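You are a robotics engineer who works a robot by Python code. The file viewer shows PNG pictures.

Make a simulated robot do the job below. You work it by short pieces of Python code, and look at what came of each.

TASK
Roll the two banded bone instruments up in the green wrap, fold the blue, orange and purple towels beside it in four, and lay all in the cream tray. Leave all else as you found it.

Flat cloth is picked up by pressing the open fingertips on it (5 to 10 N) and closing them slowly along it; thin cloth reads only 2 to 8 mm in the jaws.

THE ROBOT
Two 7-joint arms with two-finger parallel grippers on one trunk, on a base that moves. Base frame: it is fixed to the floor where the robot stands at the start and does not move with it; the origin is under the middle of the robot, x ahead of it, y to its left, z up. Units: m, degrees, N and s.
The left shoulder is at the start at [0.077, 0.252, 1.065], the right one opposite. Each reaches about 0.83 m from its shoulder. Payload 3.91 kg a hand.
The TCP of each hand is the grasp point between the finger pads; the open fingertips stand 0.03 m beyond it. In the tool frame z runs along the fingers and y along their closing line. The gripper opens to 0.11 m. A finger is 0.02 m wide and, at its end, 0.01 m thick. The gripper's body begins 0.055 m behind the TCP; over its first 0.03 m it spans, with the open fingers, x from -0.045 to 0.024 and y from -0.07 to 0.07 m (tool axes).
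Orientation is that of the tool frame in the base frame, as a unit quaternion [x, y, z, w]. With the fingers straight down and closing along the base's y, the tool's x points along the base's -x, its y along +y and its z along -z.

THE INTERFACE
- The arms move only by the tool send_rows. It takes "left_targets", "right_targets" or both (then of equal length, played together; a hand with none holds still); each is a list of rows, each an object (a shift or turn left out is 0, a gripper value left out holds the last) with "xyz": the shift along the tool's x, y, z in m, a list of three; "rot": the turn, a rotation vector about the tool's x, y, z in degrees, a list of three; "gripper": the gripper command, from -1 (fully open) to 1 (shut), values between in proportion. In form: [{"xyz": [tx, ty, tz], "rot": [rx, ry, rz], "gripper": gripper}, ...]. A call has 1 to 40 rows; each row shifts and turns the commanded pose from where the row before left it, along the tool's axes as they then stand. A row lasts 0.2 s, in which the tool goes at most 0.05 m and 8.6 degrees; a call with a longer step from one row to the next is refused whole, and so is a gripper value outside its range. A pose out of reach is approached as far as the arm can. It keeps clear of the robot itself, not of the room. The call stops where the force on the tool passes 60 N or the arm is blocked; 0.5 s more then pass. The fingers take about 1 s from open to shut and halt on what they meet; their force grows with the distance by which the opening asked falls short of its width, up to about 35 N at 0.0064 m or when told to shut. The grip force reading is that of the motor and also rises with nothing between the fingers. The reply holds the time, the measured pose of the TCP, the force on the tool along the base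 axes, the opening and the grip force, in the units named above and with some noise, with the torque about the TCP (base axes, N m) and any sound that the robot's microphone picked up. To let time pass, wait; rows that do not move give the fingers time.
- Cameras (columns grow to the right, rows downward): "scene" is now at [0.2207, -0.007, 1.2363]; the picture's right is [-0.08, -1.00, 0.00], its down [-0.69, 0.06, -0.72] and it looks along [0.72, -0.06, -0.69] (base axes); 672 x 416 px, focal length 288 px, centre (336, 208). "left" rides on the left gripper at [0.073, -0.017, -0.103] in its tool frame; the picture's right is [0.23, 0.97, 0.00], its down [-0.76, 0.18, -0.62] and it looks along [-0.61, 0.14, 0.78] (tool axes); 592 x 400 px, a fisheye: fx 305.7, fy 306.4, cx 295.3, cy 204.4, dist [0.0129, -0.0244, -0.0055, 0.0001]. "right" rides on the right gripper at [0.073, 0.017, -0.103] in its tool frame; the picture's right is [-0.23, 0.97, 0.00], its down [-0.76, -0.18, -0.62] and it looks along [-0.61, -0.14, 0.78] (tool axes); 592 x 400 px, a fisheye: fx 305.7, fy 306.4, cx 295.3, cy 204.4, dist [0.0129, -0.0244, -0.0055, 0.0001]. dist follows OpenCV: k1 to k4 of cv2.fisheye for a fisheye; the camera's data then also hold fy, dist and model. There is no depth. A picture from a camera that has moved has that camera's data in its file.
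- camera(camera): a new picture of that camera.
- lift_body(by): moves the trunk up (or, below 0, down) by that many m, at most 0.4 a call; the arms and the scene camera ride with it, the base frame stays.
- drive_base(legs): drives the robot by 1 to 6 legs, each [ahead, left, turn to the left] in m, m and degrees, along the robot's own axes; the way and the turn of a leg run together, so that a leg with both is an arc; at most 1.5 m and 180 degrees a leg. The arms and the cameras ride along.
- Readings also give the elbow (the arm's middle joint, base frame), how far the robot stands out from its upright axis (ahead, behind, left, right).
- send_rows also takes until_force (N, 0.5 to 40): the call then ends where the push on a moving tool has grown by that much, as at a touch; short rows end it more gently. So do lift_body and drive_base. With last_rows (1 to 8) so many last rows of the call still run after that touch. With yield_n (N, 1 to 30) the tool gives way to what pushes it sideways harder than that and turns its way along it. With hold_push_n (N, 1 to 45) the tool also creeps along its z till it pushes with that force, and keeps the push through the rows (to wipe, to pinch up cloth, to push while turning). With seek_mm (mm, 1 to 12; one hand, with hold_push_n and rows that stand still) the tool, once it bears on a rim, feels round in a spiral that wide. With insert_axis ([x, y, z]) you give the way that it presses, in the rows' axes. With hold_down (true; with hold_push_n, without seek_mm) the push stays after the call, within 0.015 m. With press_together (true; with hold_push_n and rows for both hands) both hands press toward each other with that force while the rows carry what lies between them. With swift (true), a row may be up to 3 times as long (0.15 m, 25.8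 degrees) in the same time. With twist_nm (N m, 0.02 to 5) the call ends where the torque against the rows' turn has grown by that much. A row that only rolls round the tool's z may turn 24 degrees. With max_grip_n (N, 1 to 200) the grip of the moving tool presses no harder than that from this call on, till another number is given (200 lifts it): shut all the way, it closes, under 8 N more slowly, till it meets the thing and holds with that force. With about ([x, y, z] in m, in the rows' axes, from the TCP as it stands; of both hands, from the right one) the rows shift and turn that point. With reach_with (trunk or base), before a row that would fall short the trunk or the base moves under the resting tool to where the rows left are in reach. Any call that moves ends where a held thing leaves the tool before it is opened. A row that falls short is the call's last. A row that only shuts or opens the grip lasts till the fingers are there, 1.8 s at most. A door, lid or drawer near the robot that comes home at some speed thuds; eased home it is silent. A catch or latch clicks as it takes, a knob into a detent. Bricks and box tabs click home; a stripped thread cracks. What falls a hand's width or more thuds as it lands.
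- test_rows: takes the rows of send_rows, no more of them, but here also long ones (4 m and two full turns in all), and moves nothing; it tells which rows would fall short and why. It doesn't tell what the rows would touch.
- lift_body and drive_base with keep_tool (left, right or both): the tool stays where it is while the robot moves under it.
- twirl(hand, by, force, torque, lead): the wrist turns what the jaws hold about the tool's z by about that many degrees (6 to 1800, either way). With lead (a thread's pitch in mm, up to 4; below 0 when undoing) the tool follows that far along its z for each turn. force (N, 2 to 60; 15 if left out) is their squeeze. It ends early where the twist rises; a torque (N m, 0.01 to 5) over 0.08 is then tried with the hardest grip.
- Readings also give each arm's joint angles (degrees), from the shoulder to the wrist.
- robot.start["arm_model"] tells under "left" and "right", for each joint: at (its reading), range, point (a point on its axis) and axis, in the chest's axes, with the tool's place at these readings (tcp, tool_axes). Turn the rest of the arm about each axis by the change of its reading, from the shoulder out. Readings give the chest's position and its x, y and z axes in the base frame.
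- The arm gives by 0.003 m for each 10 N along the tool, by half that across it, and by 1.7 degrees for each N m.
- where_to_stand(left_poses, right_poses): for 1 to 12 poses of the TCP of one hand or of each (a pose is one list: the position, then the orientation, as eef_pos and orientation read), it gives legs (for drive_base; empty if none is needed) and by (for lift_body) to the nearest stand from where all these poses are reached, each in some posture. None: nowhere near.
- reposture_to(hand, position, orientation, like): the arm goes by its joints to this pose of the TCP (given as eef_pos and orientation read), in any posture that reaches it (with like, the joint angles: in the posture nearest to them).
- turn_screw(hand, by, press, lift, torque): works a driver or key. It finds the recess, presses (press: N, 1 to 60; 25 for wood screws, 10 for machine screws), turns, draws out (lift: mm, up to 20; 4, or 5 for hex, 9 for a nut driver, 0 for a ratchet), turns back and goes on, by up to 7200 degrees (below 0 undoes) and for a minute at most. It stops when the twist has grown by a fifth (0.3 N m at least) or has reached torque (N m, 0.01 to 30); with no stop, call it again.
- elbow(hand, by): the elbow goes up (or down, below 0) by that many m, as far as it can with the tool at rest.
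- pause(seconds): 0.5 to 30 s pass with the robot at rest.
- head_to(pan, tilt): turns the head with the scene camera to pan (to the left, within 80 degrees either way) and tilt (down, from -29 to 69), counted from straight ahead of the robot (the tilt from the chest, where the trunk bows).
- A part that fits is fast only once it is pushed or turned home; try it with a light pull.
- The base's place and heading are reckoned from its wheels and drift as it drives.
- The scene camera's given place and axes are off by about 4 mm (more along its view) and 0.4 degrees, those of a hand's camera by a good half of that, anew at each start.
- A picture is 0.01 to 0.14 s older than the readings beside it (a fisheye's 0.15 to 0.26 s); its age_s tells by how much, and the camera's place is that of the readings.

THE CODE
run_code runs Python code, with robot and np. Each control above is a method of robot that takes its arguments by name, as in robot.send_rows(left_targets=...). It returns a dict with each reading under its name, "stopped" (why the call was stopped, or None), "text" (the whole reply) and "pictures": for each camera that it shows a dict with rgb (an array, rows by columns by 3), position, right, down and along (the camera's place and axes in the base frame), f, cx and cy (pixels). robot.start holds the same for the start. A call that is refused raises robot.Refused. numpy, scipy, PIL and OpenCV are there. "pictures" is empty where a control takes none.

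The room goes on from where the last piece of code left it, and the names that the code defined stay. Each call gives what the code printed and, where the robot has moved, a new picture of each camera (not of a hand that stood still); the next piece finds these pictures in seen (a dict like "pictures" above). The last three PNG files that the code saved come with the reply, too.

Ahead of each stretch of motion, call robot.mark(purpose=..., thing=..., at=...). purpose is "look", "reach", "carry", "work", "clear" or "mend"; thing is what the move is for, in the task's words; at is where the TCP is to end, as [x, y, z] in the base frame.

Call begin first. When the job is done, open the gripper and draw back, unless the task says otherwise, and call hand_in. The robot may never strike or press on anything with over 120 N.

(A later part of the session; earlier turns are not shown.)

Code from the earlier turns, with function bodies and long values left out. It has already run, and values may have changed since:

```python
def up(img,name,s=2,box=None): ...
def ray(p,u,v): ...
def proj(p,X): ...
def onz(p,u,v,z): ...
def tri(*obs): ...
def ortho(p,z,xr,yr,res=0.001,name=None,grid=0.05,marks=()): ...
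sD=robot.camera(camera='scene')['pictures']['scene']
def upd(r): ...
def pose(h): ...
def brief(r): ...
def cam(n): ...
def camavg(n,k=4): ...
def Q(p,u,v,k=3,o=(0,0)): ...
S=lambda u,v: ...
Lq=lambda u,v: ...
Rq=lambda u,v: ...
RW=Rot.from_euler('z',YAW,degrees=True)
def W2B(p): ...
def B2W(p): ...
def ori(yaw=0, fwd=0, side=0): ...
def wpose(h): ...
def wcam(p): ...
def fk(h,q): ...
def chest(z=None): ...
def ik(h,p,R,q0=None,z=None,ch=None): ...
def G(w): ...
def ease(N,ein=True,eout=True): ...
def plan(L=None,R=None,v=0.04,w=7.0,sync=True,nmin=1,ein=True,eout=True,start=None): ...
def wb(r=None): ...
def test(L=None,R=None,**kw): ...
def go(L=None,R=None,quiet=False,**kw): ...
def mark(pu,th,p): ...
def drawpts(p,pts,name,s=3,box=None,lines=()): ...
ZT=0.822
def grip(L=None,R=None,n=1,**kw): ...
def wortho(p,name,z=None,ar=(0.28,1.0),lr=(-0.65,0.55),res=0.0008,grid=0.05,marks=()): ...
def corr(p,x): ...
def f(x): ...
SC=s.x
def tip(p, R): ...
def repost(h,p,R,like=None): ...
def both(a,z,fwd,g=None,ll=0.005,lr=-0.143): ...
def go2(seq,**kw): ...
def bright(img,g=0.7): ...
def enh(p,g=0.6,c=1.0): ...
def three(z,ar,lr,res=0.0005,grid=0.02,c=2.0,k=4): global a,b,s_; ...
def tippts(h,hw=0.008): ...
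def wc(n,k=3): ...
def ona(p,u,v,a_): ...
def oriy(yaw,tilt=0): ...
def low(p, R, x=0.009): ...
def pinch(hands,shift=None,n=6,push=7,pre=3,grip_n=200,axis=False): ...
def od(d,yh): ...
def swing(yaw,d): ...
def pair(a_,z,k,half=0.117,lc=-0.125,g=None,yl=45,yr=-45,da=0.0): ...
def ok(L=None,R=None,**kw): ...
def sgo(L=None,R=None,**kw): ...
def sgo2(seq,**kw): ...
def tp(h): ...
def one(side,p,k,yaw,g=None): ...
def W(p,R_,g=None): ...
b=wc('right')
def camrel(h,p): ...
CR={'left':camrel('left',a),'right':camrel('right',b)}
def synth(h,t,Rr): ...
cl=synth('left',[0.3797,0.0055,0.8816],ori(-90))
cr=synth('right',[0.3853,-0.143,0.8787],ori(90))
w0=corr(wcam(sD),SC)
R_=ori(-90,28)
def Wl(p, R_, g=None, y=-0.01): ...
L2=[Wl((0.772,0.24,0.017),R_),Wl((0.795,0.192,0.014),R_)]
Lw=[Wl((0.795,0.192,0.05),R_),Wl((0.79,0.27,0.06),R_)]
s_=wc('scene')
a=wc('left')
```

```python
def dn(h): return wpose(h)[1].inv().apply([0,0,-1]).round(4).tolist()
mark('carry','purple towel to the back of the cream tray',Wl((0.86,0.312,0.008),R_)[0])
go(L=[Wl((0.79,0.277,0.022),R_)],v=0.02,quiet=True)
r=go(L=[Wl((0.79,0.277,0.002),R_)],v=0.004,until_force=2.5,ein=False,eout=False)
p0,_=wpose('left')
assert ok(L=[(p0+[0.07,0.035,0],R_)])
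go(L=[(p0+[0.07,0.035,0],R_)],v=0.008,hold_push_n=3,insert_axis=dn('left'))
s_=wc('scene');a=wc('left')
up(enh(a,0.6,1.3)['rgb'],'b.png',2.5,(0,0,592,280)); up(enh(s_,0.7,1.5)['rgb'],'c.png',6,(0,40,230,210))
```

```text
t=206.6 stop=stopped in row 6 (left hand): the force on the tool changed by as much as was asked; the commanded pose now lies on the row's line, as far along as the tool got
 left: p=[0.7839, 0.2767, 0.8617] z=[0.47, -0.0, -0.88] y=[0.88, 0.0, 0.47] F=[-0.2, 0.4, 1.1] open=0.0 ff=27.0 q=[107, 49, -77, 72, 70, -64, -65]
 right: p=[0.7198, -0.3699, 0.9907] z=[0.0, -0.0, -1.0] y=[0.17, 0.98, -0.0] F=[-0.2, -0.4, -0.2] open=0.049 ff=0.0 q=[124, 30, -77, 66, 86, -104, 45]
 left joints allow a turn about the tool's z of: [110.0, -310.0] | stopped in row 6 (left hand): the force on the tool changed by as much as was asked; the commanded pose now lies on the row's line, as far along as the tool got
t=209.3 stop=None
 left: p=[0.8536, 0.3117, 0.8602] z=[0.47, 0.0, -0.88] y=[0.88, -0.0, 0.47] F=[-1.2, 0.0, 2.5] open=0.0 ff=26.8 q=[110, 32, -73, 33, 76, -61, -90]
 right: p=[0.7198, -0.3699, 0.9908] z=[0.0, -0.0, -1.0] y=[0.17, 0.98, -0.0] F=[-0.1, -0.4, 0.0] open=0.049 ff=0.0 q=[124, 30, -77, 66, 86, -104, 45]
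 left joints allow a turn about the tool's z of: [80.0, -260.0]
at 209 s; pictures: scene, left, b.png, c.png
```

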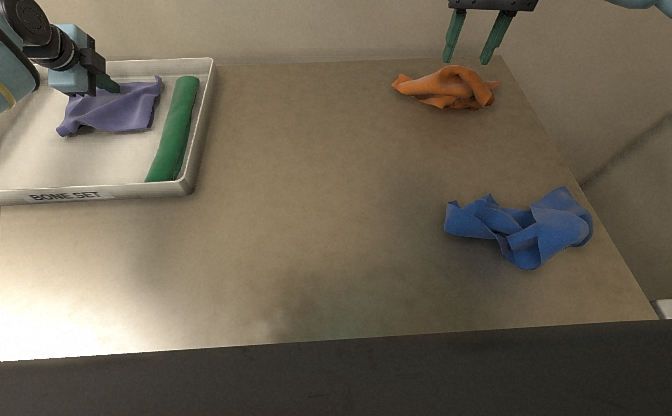

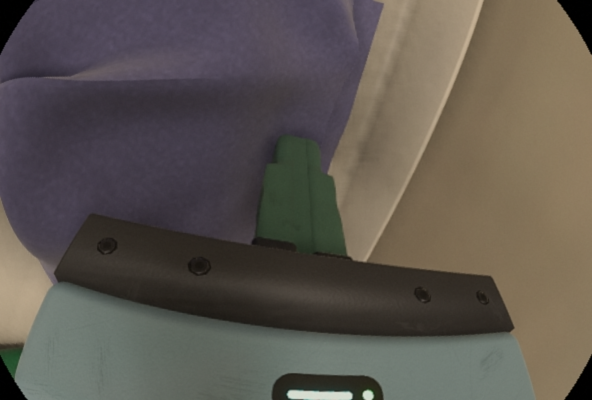

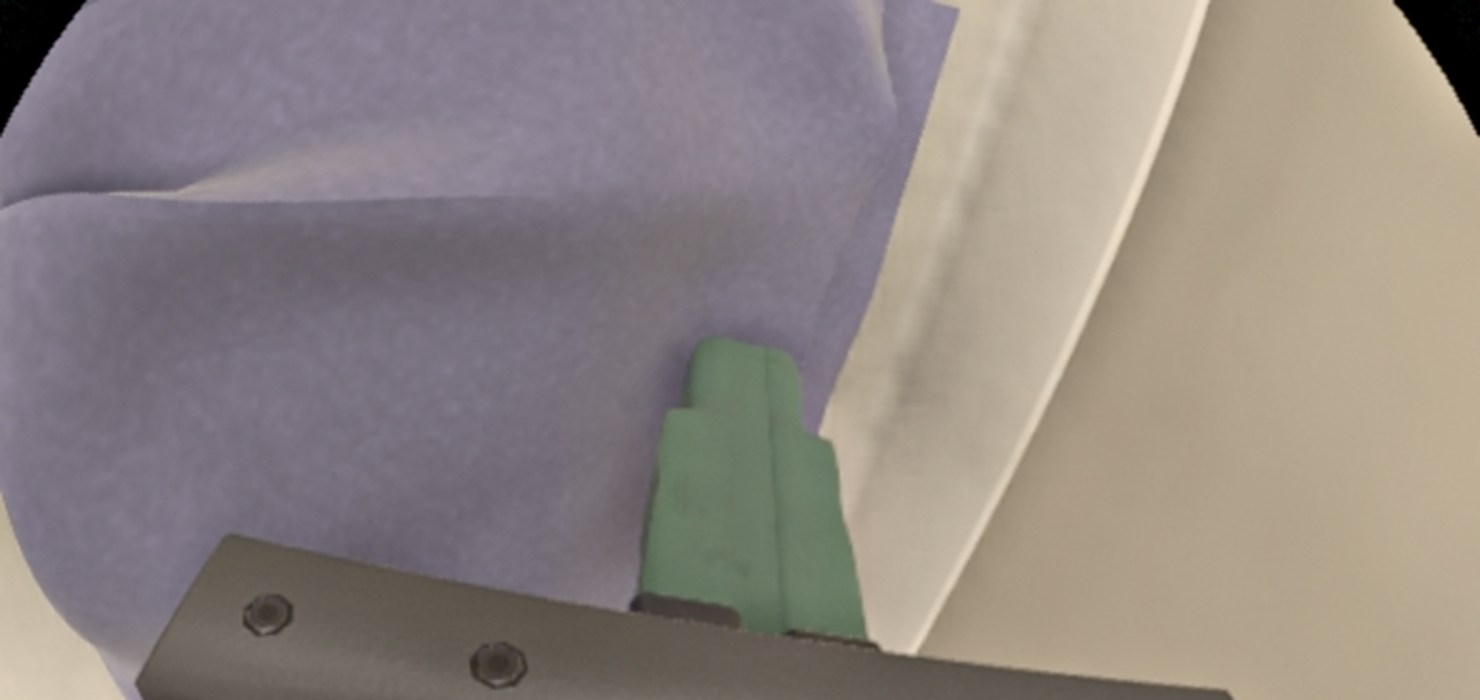

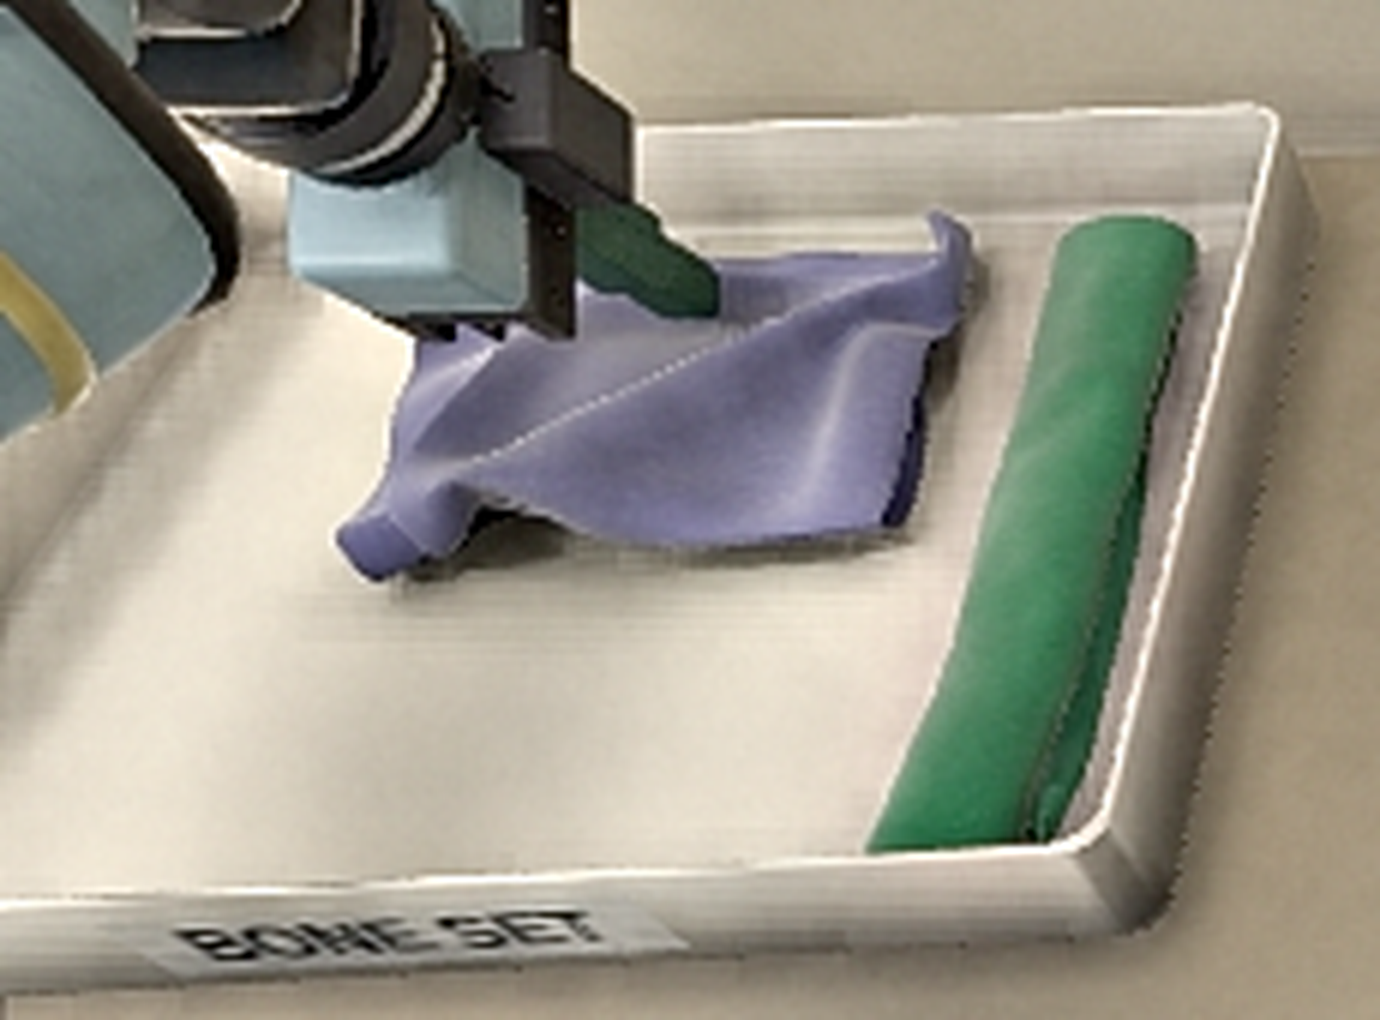

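```python
import inspect
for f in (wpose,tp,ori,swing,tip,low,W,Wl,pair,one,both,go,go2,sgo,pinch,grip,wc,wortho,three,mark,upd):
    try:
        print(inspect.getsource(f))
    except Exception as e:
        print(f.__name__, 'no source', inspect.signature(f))
print(wpose('L'),wpose('R'))
```

```text
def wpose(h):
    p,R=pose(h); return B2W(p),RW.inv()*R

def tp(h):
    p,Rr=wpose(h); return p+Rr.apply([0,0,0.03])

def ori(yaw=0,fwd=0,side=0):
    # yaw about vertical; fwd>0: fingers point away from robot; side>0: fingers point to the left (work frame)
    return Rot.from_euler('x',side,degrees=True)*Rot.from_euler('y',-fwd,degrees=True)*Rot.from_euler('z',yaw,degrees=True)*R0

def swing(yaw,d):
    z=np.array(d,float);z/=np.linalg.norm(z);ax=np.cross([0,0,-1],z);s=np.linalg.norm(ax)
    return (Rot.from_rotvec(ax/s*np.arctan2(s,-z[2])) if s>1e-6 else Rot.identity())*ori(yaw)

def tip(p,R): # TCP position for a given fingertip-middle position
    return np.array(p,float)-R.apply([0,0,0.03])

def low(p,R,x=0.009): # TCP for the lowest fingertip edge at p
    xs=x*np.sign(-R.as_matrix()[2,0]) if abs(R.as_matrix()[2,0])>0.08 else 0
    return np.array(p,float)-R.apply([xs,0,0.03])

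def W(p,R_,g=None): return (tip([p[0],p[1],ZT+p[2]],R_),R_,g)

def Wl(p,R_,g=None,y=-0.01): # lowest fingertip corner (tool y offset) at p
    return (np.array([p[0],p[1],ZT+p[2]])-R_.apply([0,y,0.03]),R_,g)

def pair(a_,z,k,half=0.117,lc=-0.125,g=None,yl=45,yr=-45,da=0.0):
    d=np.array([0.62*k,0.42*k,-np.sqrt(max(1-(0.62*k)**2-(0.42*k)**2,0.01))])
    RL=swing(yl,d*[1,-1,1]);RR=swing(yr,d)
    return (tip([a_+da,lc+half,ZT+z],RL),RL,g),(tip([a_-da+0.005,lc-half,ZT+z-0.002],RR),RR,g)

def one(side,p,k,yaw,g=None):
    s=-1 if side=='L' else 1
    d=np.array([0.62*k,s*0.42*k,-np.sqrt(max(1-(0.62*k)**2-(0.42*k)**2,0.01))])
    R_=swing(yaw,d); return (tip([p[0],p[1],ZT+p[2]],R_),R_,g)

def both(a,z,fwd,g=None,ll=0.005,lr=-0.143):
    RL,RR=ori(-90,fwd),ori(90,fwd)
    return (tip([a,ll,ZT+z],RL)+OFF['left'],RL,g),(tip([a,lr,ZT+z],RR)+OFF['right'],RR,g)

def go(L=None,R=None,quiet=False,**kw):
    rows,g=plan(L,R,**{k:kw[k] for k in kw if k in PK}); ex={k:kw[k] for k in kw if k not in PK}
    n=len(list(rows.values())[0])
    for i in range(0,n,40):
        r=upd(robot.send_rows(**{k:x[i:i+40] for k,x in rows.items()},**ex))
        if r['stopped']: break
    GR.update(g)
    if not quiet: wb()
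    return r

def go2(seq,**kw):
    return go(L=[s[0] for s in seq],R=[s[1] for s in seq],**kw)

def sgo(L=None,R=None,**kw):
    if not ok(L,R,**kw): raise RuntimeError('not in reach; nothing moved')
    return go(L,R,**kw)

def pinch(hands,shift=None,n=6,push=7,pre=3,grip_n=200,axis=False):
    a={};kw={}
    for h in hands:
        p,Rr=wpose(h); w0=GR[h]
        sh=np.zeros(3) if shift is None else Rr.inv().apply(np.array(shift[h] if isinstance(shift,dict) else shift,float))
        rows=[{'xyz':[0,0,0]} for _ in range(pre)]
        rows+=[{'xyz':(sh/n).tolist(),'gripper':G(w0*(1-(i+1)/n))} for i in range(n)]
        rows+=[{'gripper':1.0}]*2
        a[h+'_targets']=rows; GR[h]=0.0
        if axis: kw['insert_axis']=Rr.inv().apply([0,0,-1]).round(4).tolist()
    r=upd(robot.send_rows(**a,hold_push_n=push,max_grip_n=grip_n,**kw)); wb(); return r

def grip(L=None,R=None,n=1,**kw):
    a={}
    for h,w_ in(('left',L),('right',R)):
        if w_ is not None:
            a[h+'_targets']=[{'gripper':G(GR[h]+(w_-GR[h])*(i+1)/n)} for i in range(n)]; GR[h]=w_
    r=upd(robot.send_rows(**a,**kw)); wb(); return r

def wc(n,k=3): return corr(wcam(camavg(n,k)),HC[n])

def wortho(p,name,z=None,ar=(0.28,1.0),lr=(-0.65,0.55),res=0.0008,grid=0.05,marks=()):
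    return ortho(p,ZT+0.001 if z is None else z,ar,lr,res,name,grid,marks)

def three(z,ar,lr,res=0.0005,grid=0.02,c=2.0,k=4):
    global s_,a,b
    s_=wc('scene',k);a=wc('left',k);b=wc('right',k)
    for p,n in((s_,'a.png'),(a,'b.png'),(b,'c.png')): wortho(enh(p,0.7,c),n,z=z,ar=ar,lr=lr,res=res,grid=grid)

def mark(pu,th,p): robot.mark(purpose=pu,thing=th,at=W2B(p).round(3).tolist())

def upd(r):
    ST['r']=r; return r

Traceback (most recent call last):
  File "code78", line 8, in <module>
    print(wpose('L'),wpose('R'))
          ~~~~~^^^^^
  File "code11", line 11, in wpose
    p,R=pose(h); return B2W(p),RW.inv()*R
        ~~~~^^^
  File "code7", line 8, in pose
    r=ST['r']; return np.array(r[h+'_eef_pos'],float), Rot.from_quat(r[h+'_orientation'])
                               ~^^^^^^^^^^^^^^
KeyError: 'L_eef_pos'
at 209 s; pictures: none, as the robot has not moved
```

```python
wb()
s_=wc('scene',4)
up(enh(s_,0.8,1.0)['rgb'],'a.png',2)
wortho(enh(s_,0.7,2.0),'b.png',res=0.001)
```

```text
t=209.3 stop=None
 left: p=[0.8536, 0.3117, 0.8602] z=[0.47, 0.0, -0.88] y=[0.88, -0.0, 0.47] F=[-1.2, 0.0, 2.5] open=0.0 ff=26.8 q=[110, 32, -73, 33, 76, -61, -90]
 right: p=[0.7198, -0.3699, 0.9908] z=[0.0, -0.0, -1.0] y=[0.17, 0.98, -0.0] F=[-0.1, -0.4, 0.0] open=0.049 ff=0.0 q=[124, 30, -77, 66, 86, -104, 45]
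 left joints allow a turn about the tool's z of: [80.0, -260.0]
at 209 s; pictures: a.png, b.png
```

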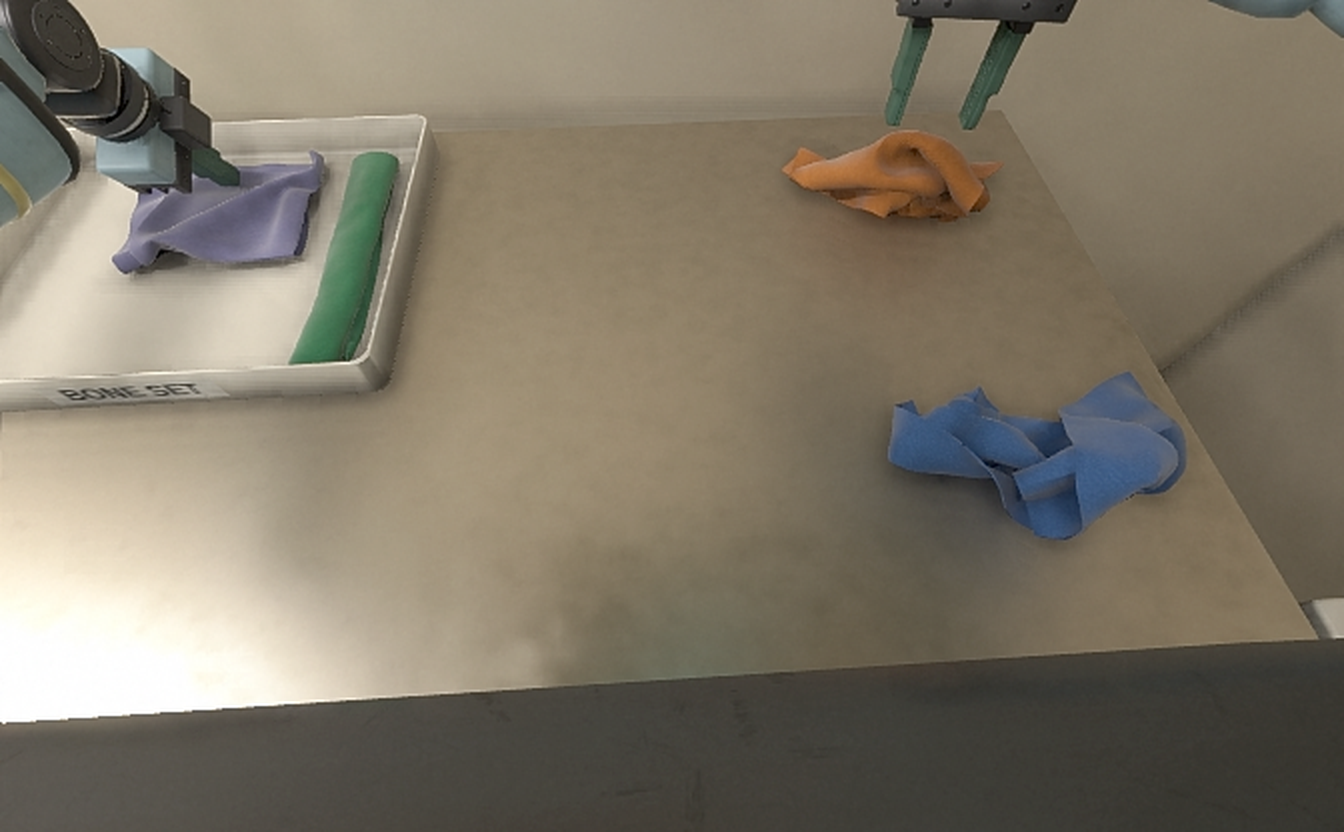

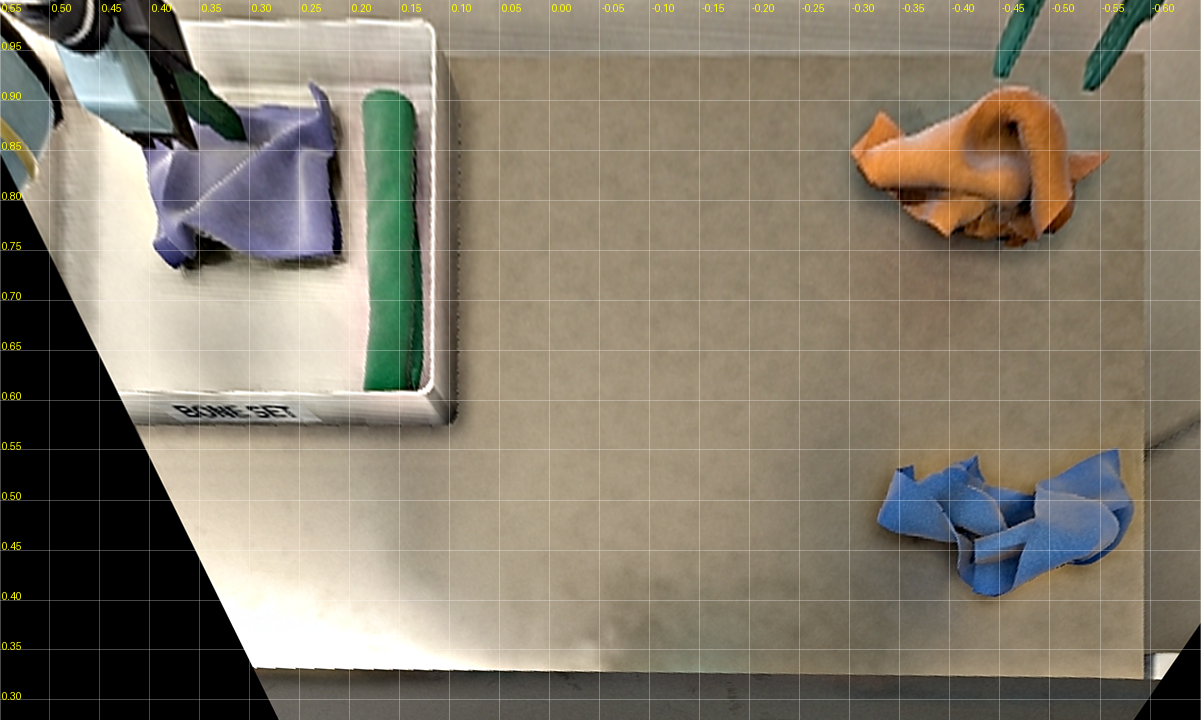

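```python
s_=wc('scene',8);b=wc('right',5);a=wc('left',4)
up(enh(s_,0.7,1.8)['rgb'],'a.png',7,(435,175,605,280))
up(enh(b,0.7,1.3)['rgb'],'b.png',2)
up(enh(a,0.8,1.3)['rgb'],'c.png',2)
```

```text
at 209 s; pictures: a.png, b.png, c.png
```

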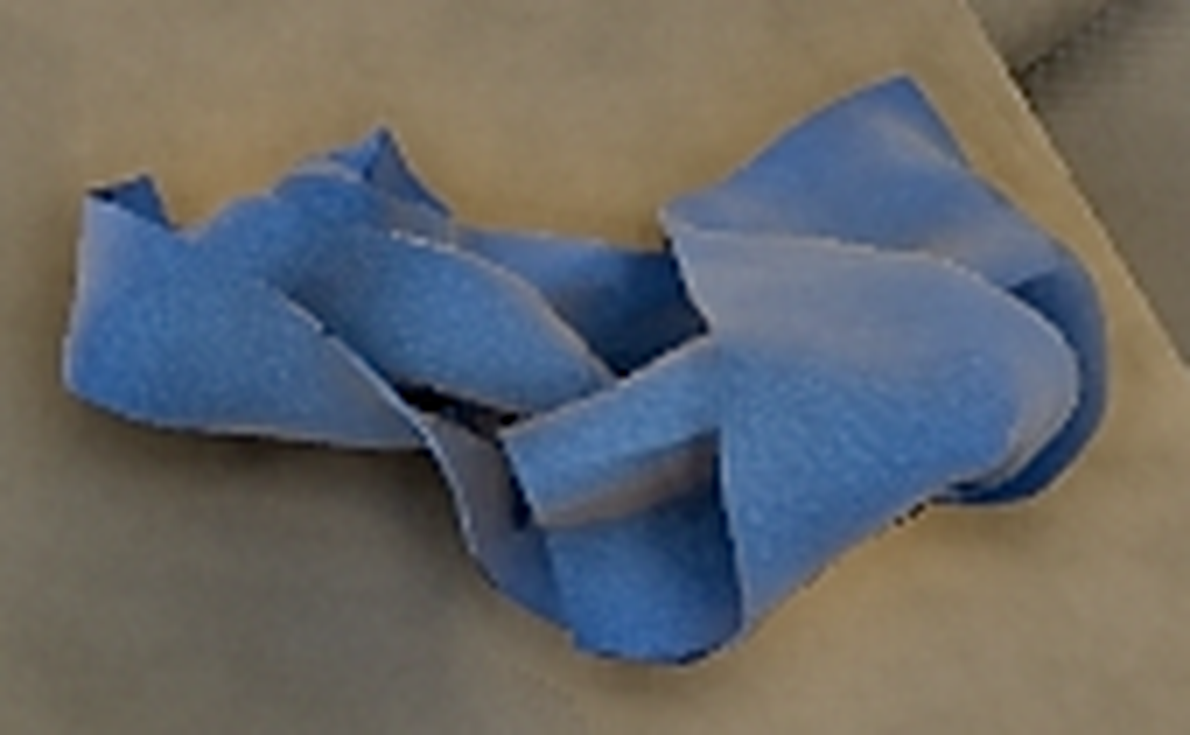

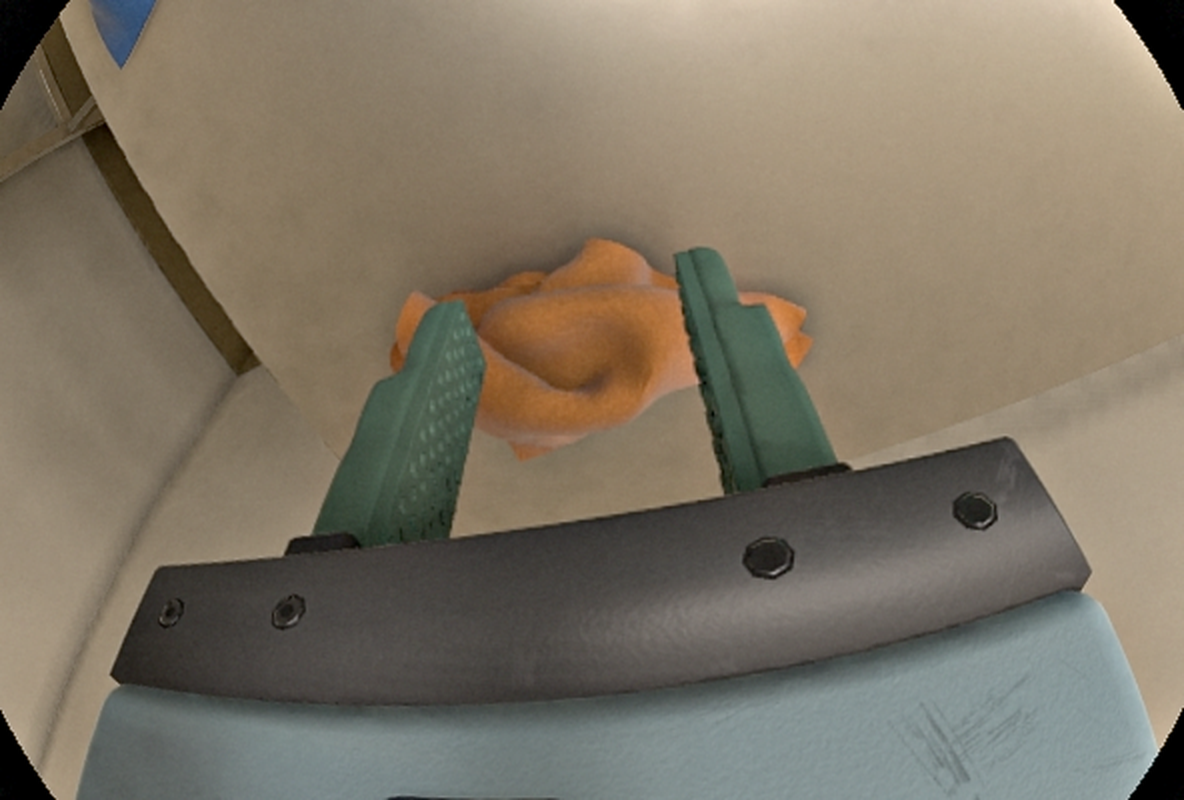

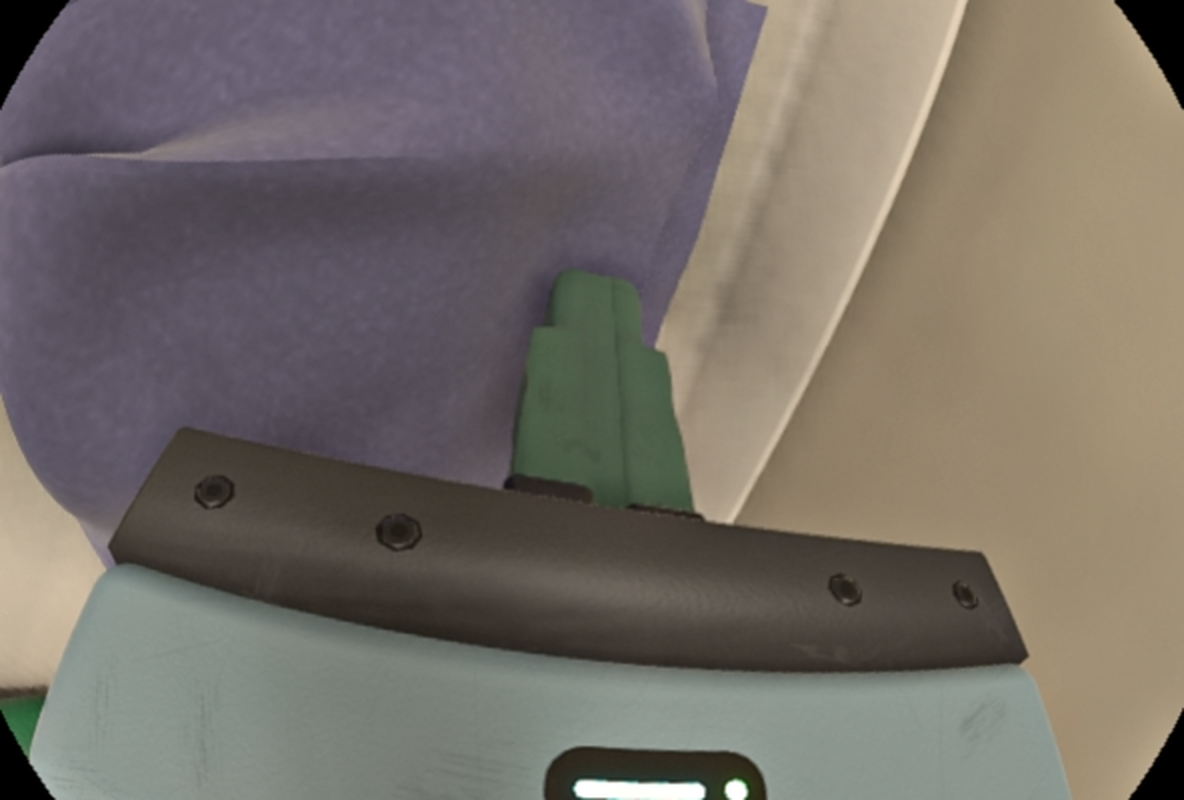

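```python
mark('reach','blue towel',[0.55,-0.47,0.99])
Lw=[((0.850,0.312,0.895),ori(-90,28),None),((0.78,0.33,0.94),ori(-90,18),None),((0.72,0.335,0.945),ori(-90,10),None)]
Rw=[((0.67,-0.40,0.995),ori(0),0.05),((0.60,-0.45,0.995),ori(12),0.05),((0.555,-0.48,0.99),ori(25),0.05)]
sgo(L=Lw,R=Rw)
s_=wc('scene',5);b=wc('right',6);a=wc('left',4)
up(enh(b,0.7,1.6)['rgb'],'a.png',2.4)
up(enh(a,0.8,1.3)['rgb'],'b.png',2)
up(enh(s_,0.8,1.3)['rgb'],'c.png',5,(20,40,240,210))
```

```text
t=211.3 stop=None
 left: p=[0.7198, 0.3346, 0.9452] z=[0.17, 0.0, -0.98] y=[0.98, 0.0, 0.17] F=[0.0, 0.4, 0.0] open=0.0 ff=27.6 q=[116, 53, -74, 68, 80, -91, -76]
 right: p=[0.5547, -0.4803, 0.9902] z=[0.0, -0.0, -1.0] y=[-0.42, 0.91, -0.0] F=[-0.1, -0.2, 0.2] open=0.049 ff=0.0 q=[122, 65, -76, 109, 96, -105, 18]
 left joints allow a turn about the tool's z of: [90.0, -250.0] | right joints allow a turn about the tool's z of: [150.0, -190.0]
at 211 s; pictures: scene, right, left, a.png, b.png, c.png
```

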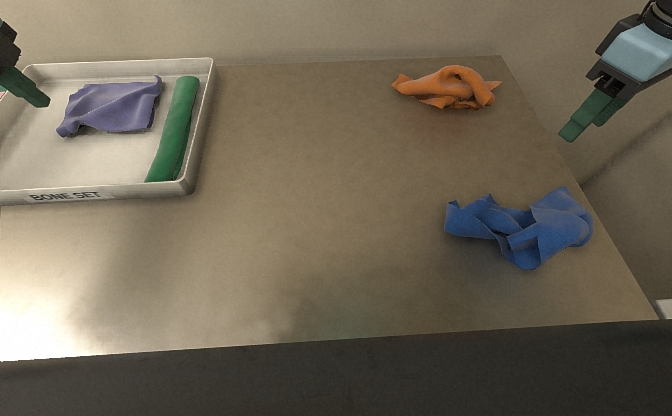

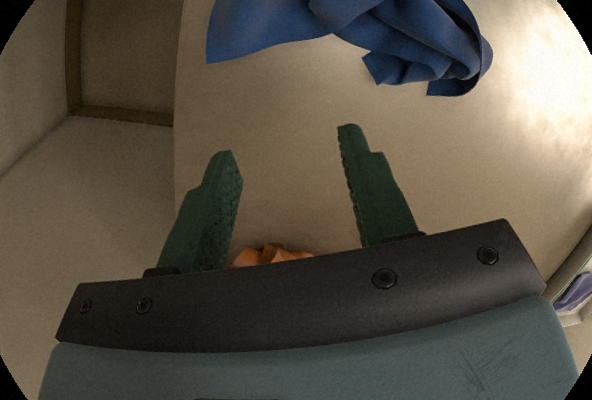

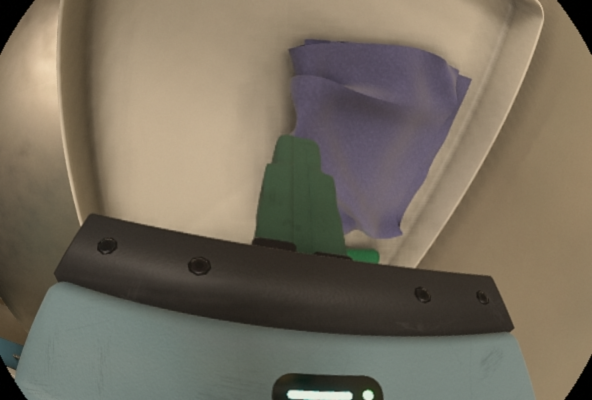

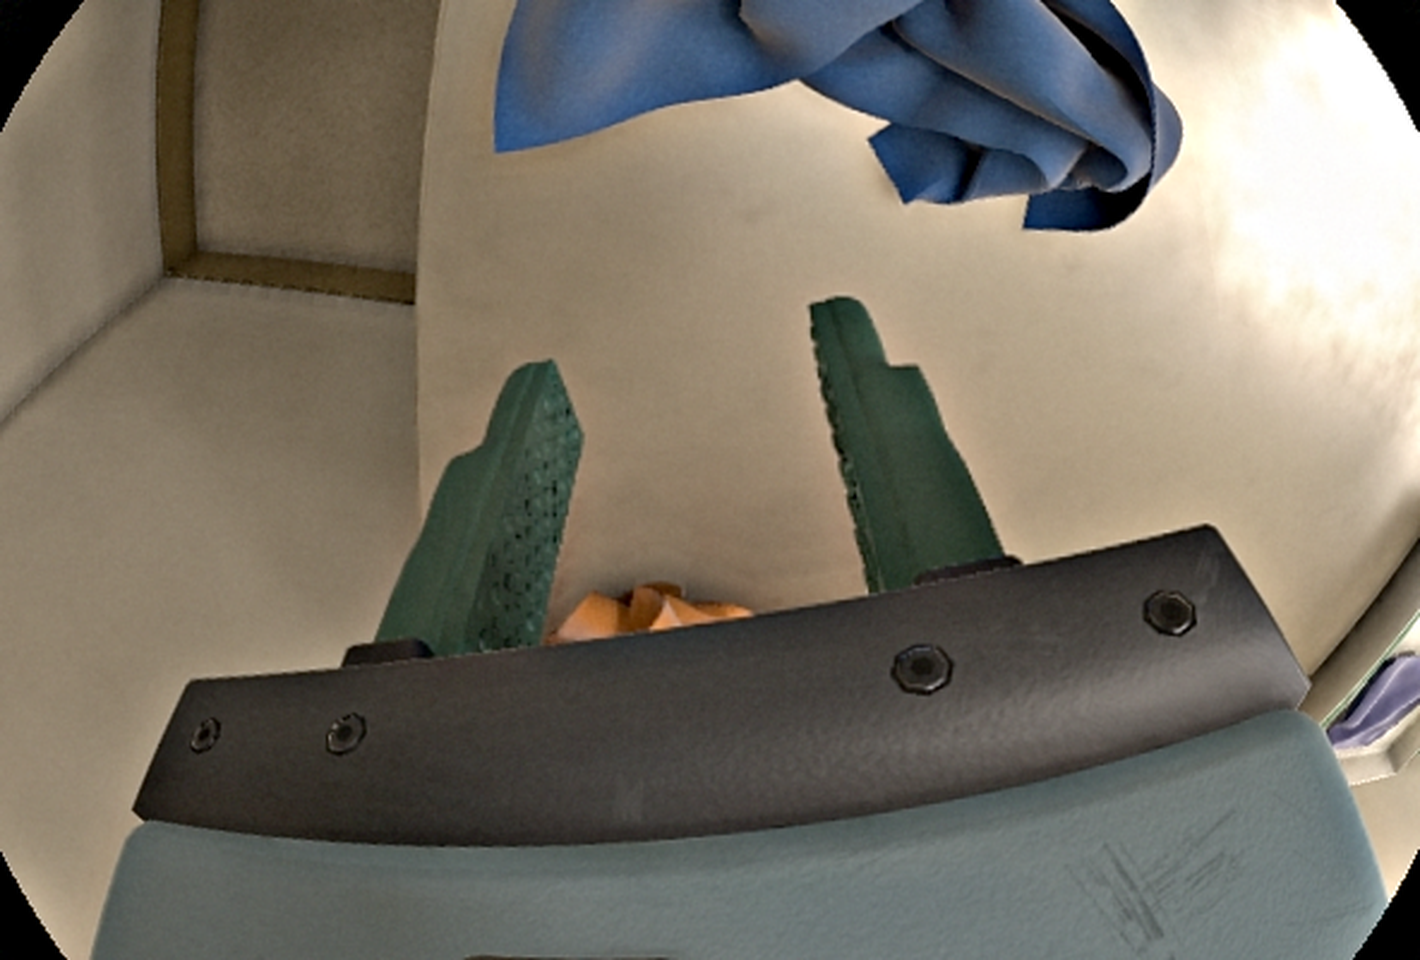

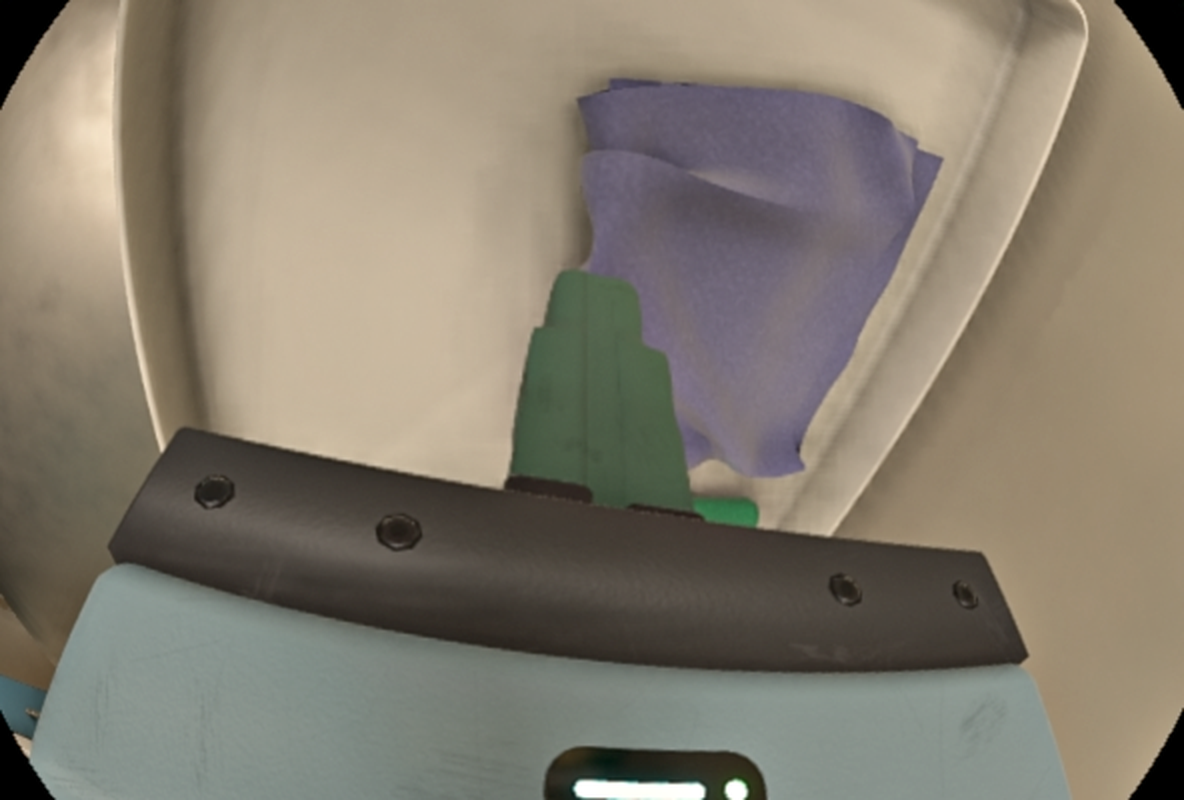

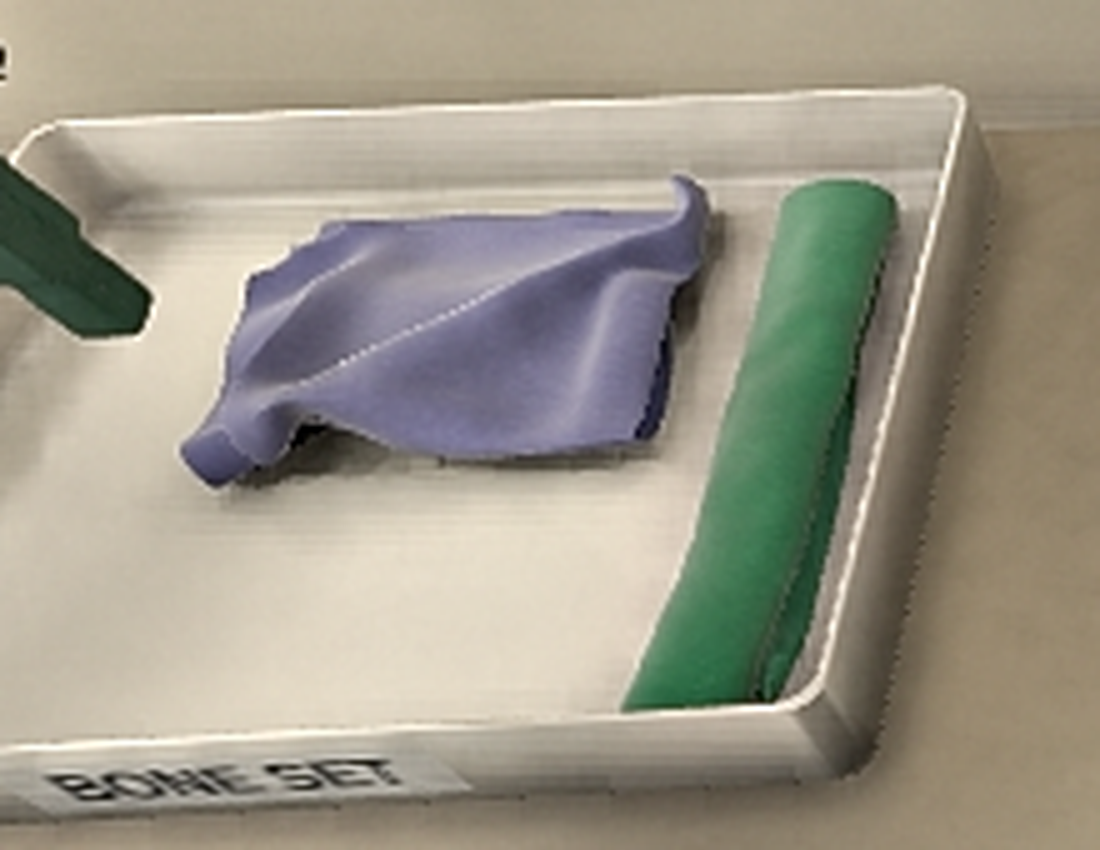

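```python
print('arch',tri((s_,80,122),(a,298,119)))
print('hump',tri((s_,72,124),(a,292,78)))
print('nl corner',tri((s_,57,130),(a,290,49)))
sx=lambda x,y:(435+x/7,175+y/7)
print('FR',tri((s_,*sx(905,75)),(b,495/2.4,152/2.4)))
print('L tip',tri((s_,*sx(150,178)),(b,1023/2.4,228/2.4)))
print('mid tip',tri((s_,*sx(385,130)),(b,905/2.4,203/2.4)))
print('mid tip2',tri((s_,*sx(450,215)),(b,868/2.4,138/2.4)))
wortho(enh(s_,0.6,2),'a.png',z=ZT+0.005,ar=(0.38,0.6),lr=(-0.62,-0.3),res=0.0003,grid=0.02)
wortho(enh(b,0.6,2),'b.png',z=ZT+0.005,ar=(0.38,0.6),lr=(-0.62,-0.3),res=0.0003,grid=0.02)
up(enh(b,0.55,1.8)['rgb'],'c.png',4.5,(195,0,505,110))
```

```text
arch (array([0.7417, 0.3268, 0.8477]), [0.0007, 0.0007])
hump (array([0.7379, 0.3499, 0.8402]), [0.0074, 0.0074])
nl corner (array([0.7283, 0.3722, 0.84  ]), [0.0034, 0.0034])
FR (array([ 0.5475, -0.5577,  0.8312]), [0.0016, 0.0016])
L tip (array([ 0.5309, -0.3585,  0.8312]), [0.0021, 0.0021])
mid tip (array([ 0.5328, -0.4118,  0.8441]), [0.002, 0.002])
mid tip2 (array([ 0.5157, -0.4282,  0.8309]), [0.002, 0.002])
at 211 s; pictures: a.png, b.png, c.png
```

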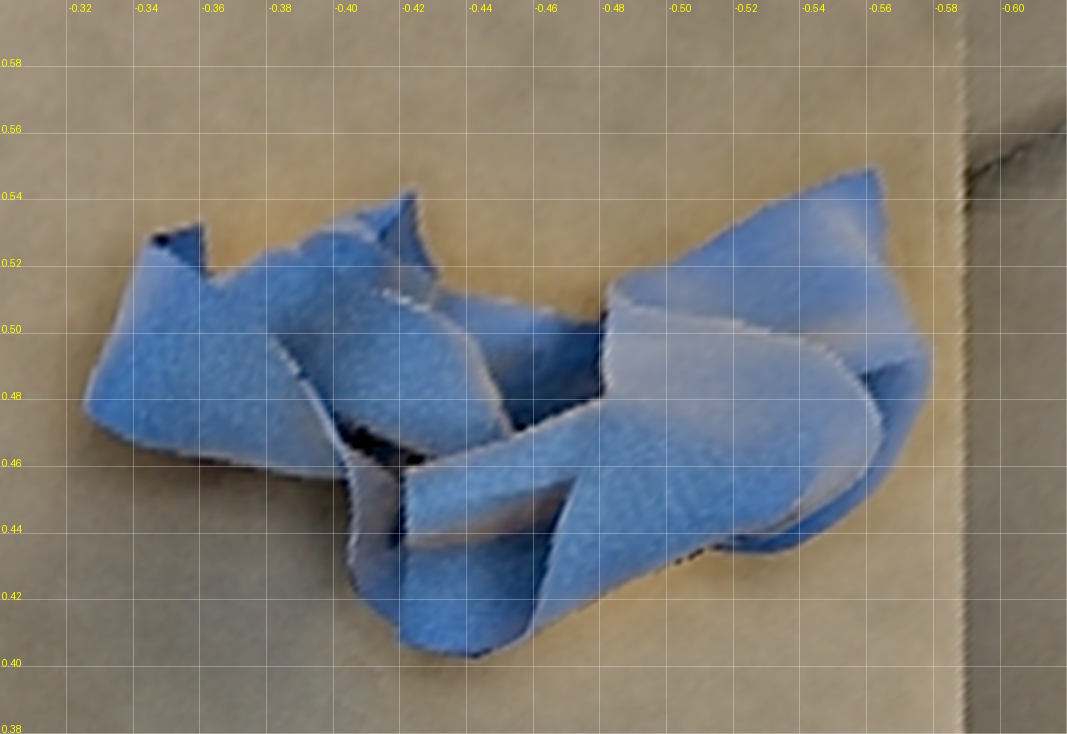

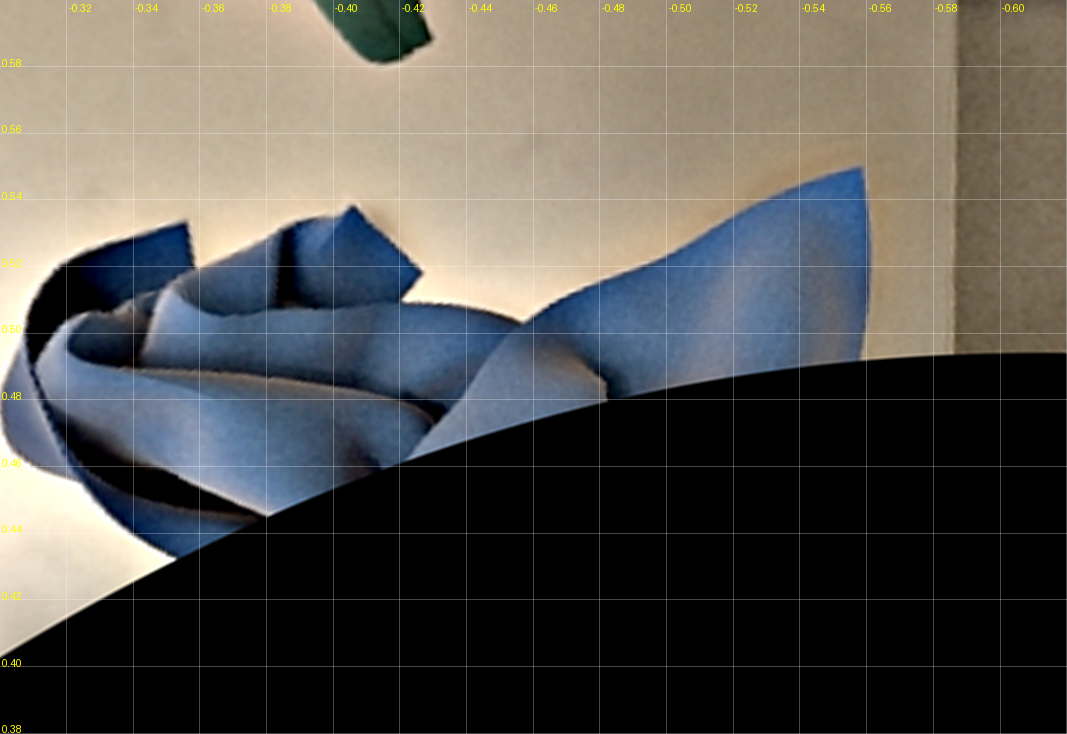

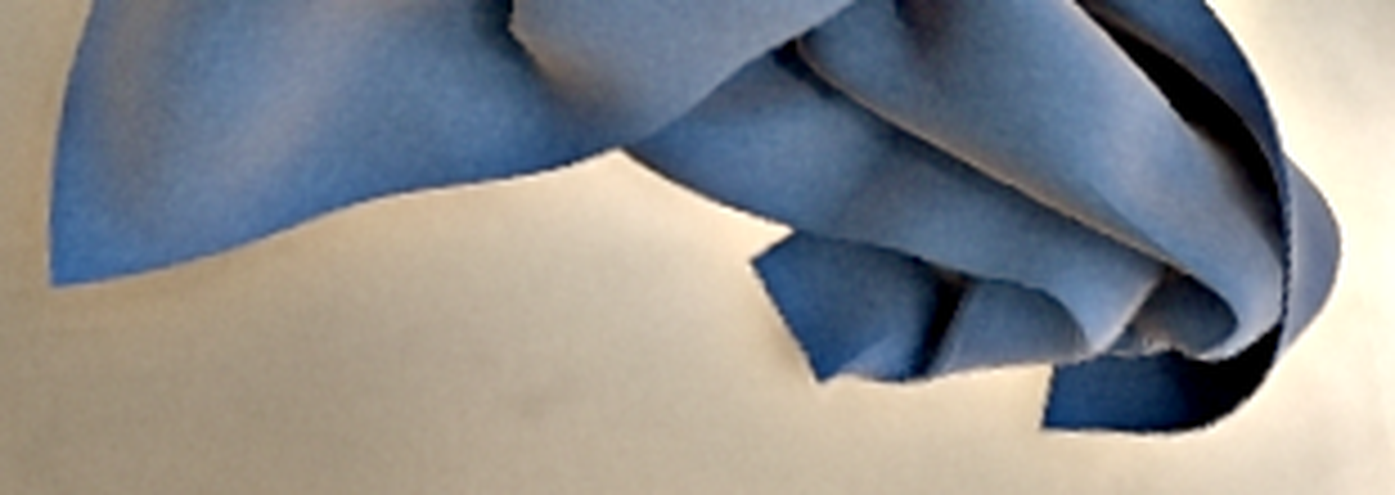

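```python
mark('reach','blue towel',[0.521,-0.540,ZT+0.04])
RL=ori(-90,12);RR=ori(56)
Lw=[W((0.745,0.325,0.05),RL),W((0.746,0.328,0.028),RL),W((0.746,0.333,0.012),RL)]
Rw=[W((0.53,-0.525,0.07),ori(48),0.05),W((0.522,-0.539,0.03),RR,0.05),W((0.521,-0.540,0.012),RR,0.05)]
sgo(L=Lw,R=Rw,v=0.03)
s_=wc('scene',4);b=wc('right',4)
up(enh(b,0.6,1.4)['rgb'],'a.png',2)
up(enh(s_,0.8,1.3)['rgb'],'c.png',5,(20,40,240,210))
```

```text
t=213.4 stop=None
 left: p=[0.7408, 0.3326, 0.864] z=[0.2, 0.0, -0.98] y=[0.98, 0.01, 0.2] F=[-0.1, -0.2, 1.7] open=0.0 ff=27.3 q=[109, 50, -76, 63, 79, -80, -77]
 right: p=[0.5212, -0.5397, 0.864] z=[-0.0, -0.0, -1.0] y=[-0.83, 0.56, 0.0] F=[-0.4, -0.4, 0.0] open=0.049 ff=0.0 q=[107, 78, -81, 113, 86, -88, -21]
 left joints allow a turn about the tool's z of: [90.0, -250.0] | right joints allow a turn about the tool's z of: [190.0, -150.0]
at 213 s; pictures: scene, right, left, a.png, c.png
```

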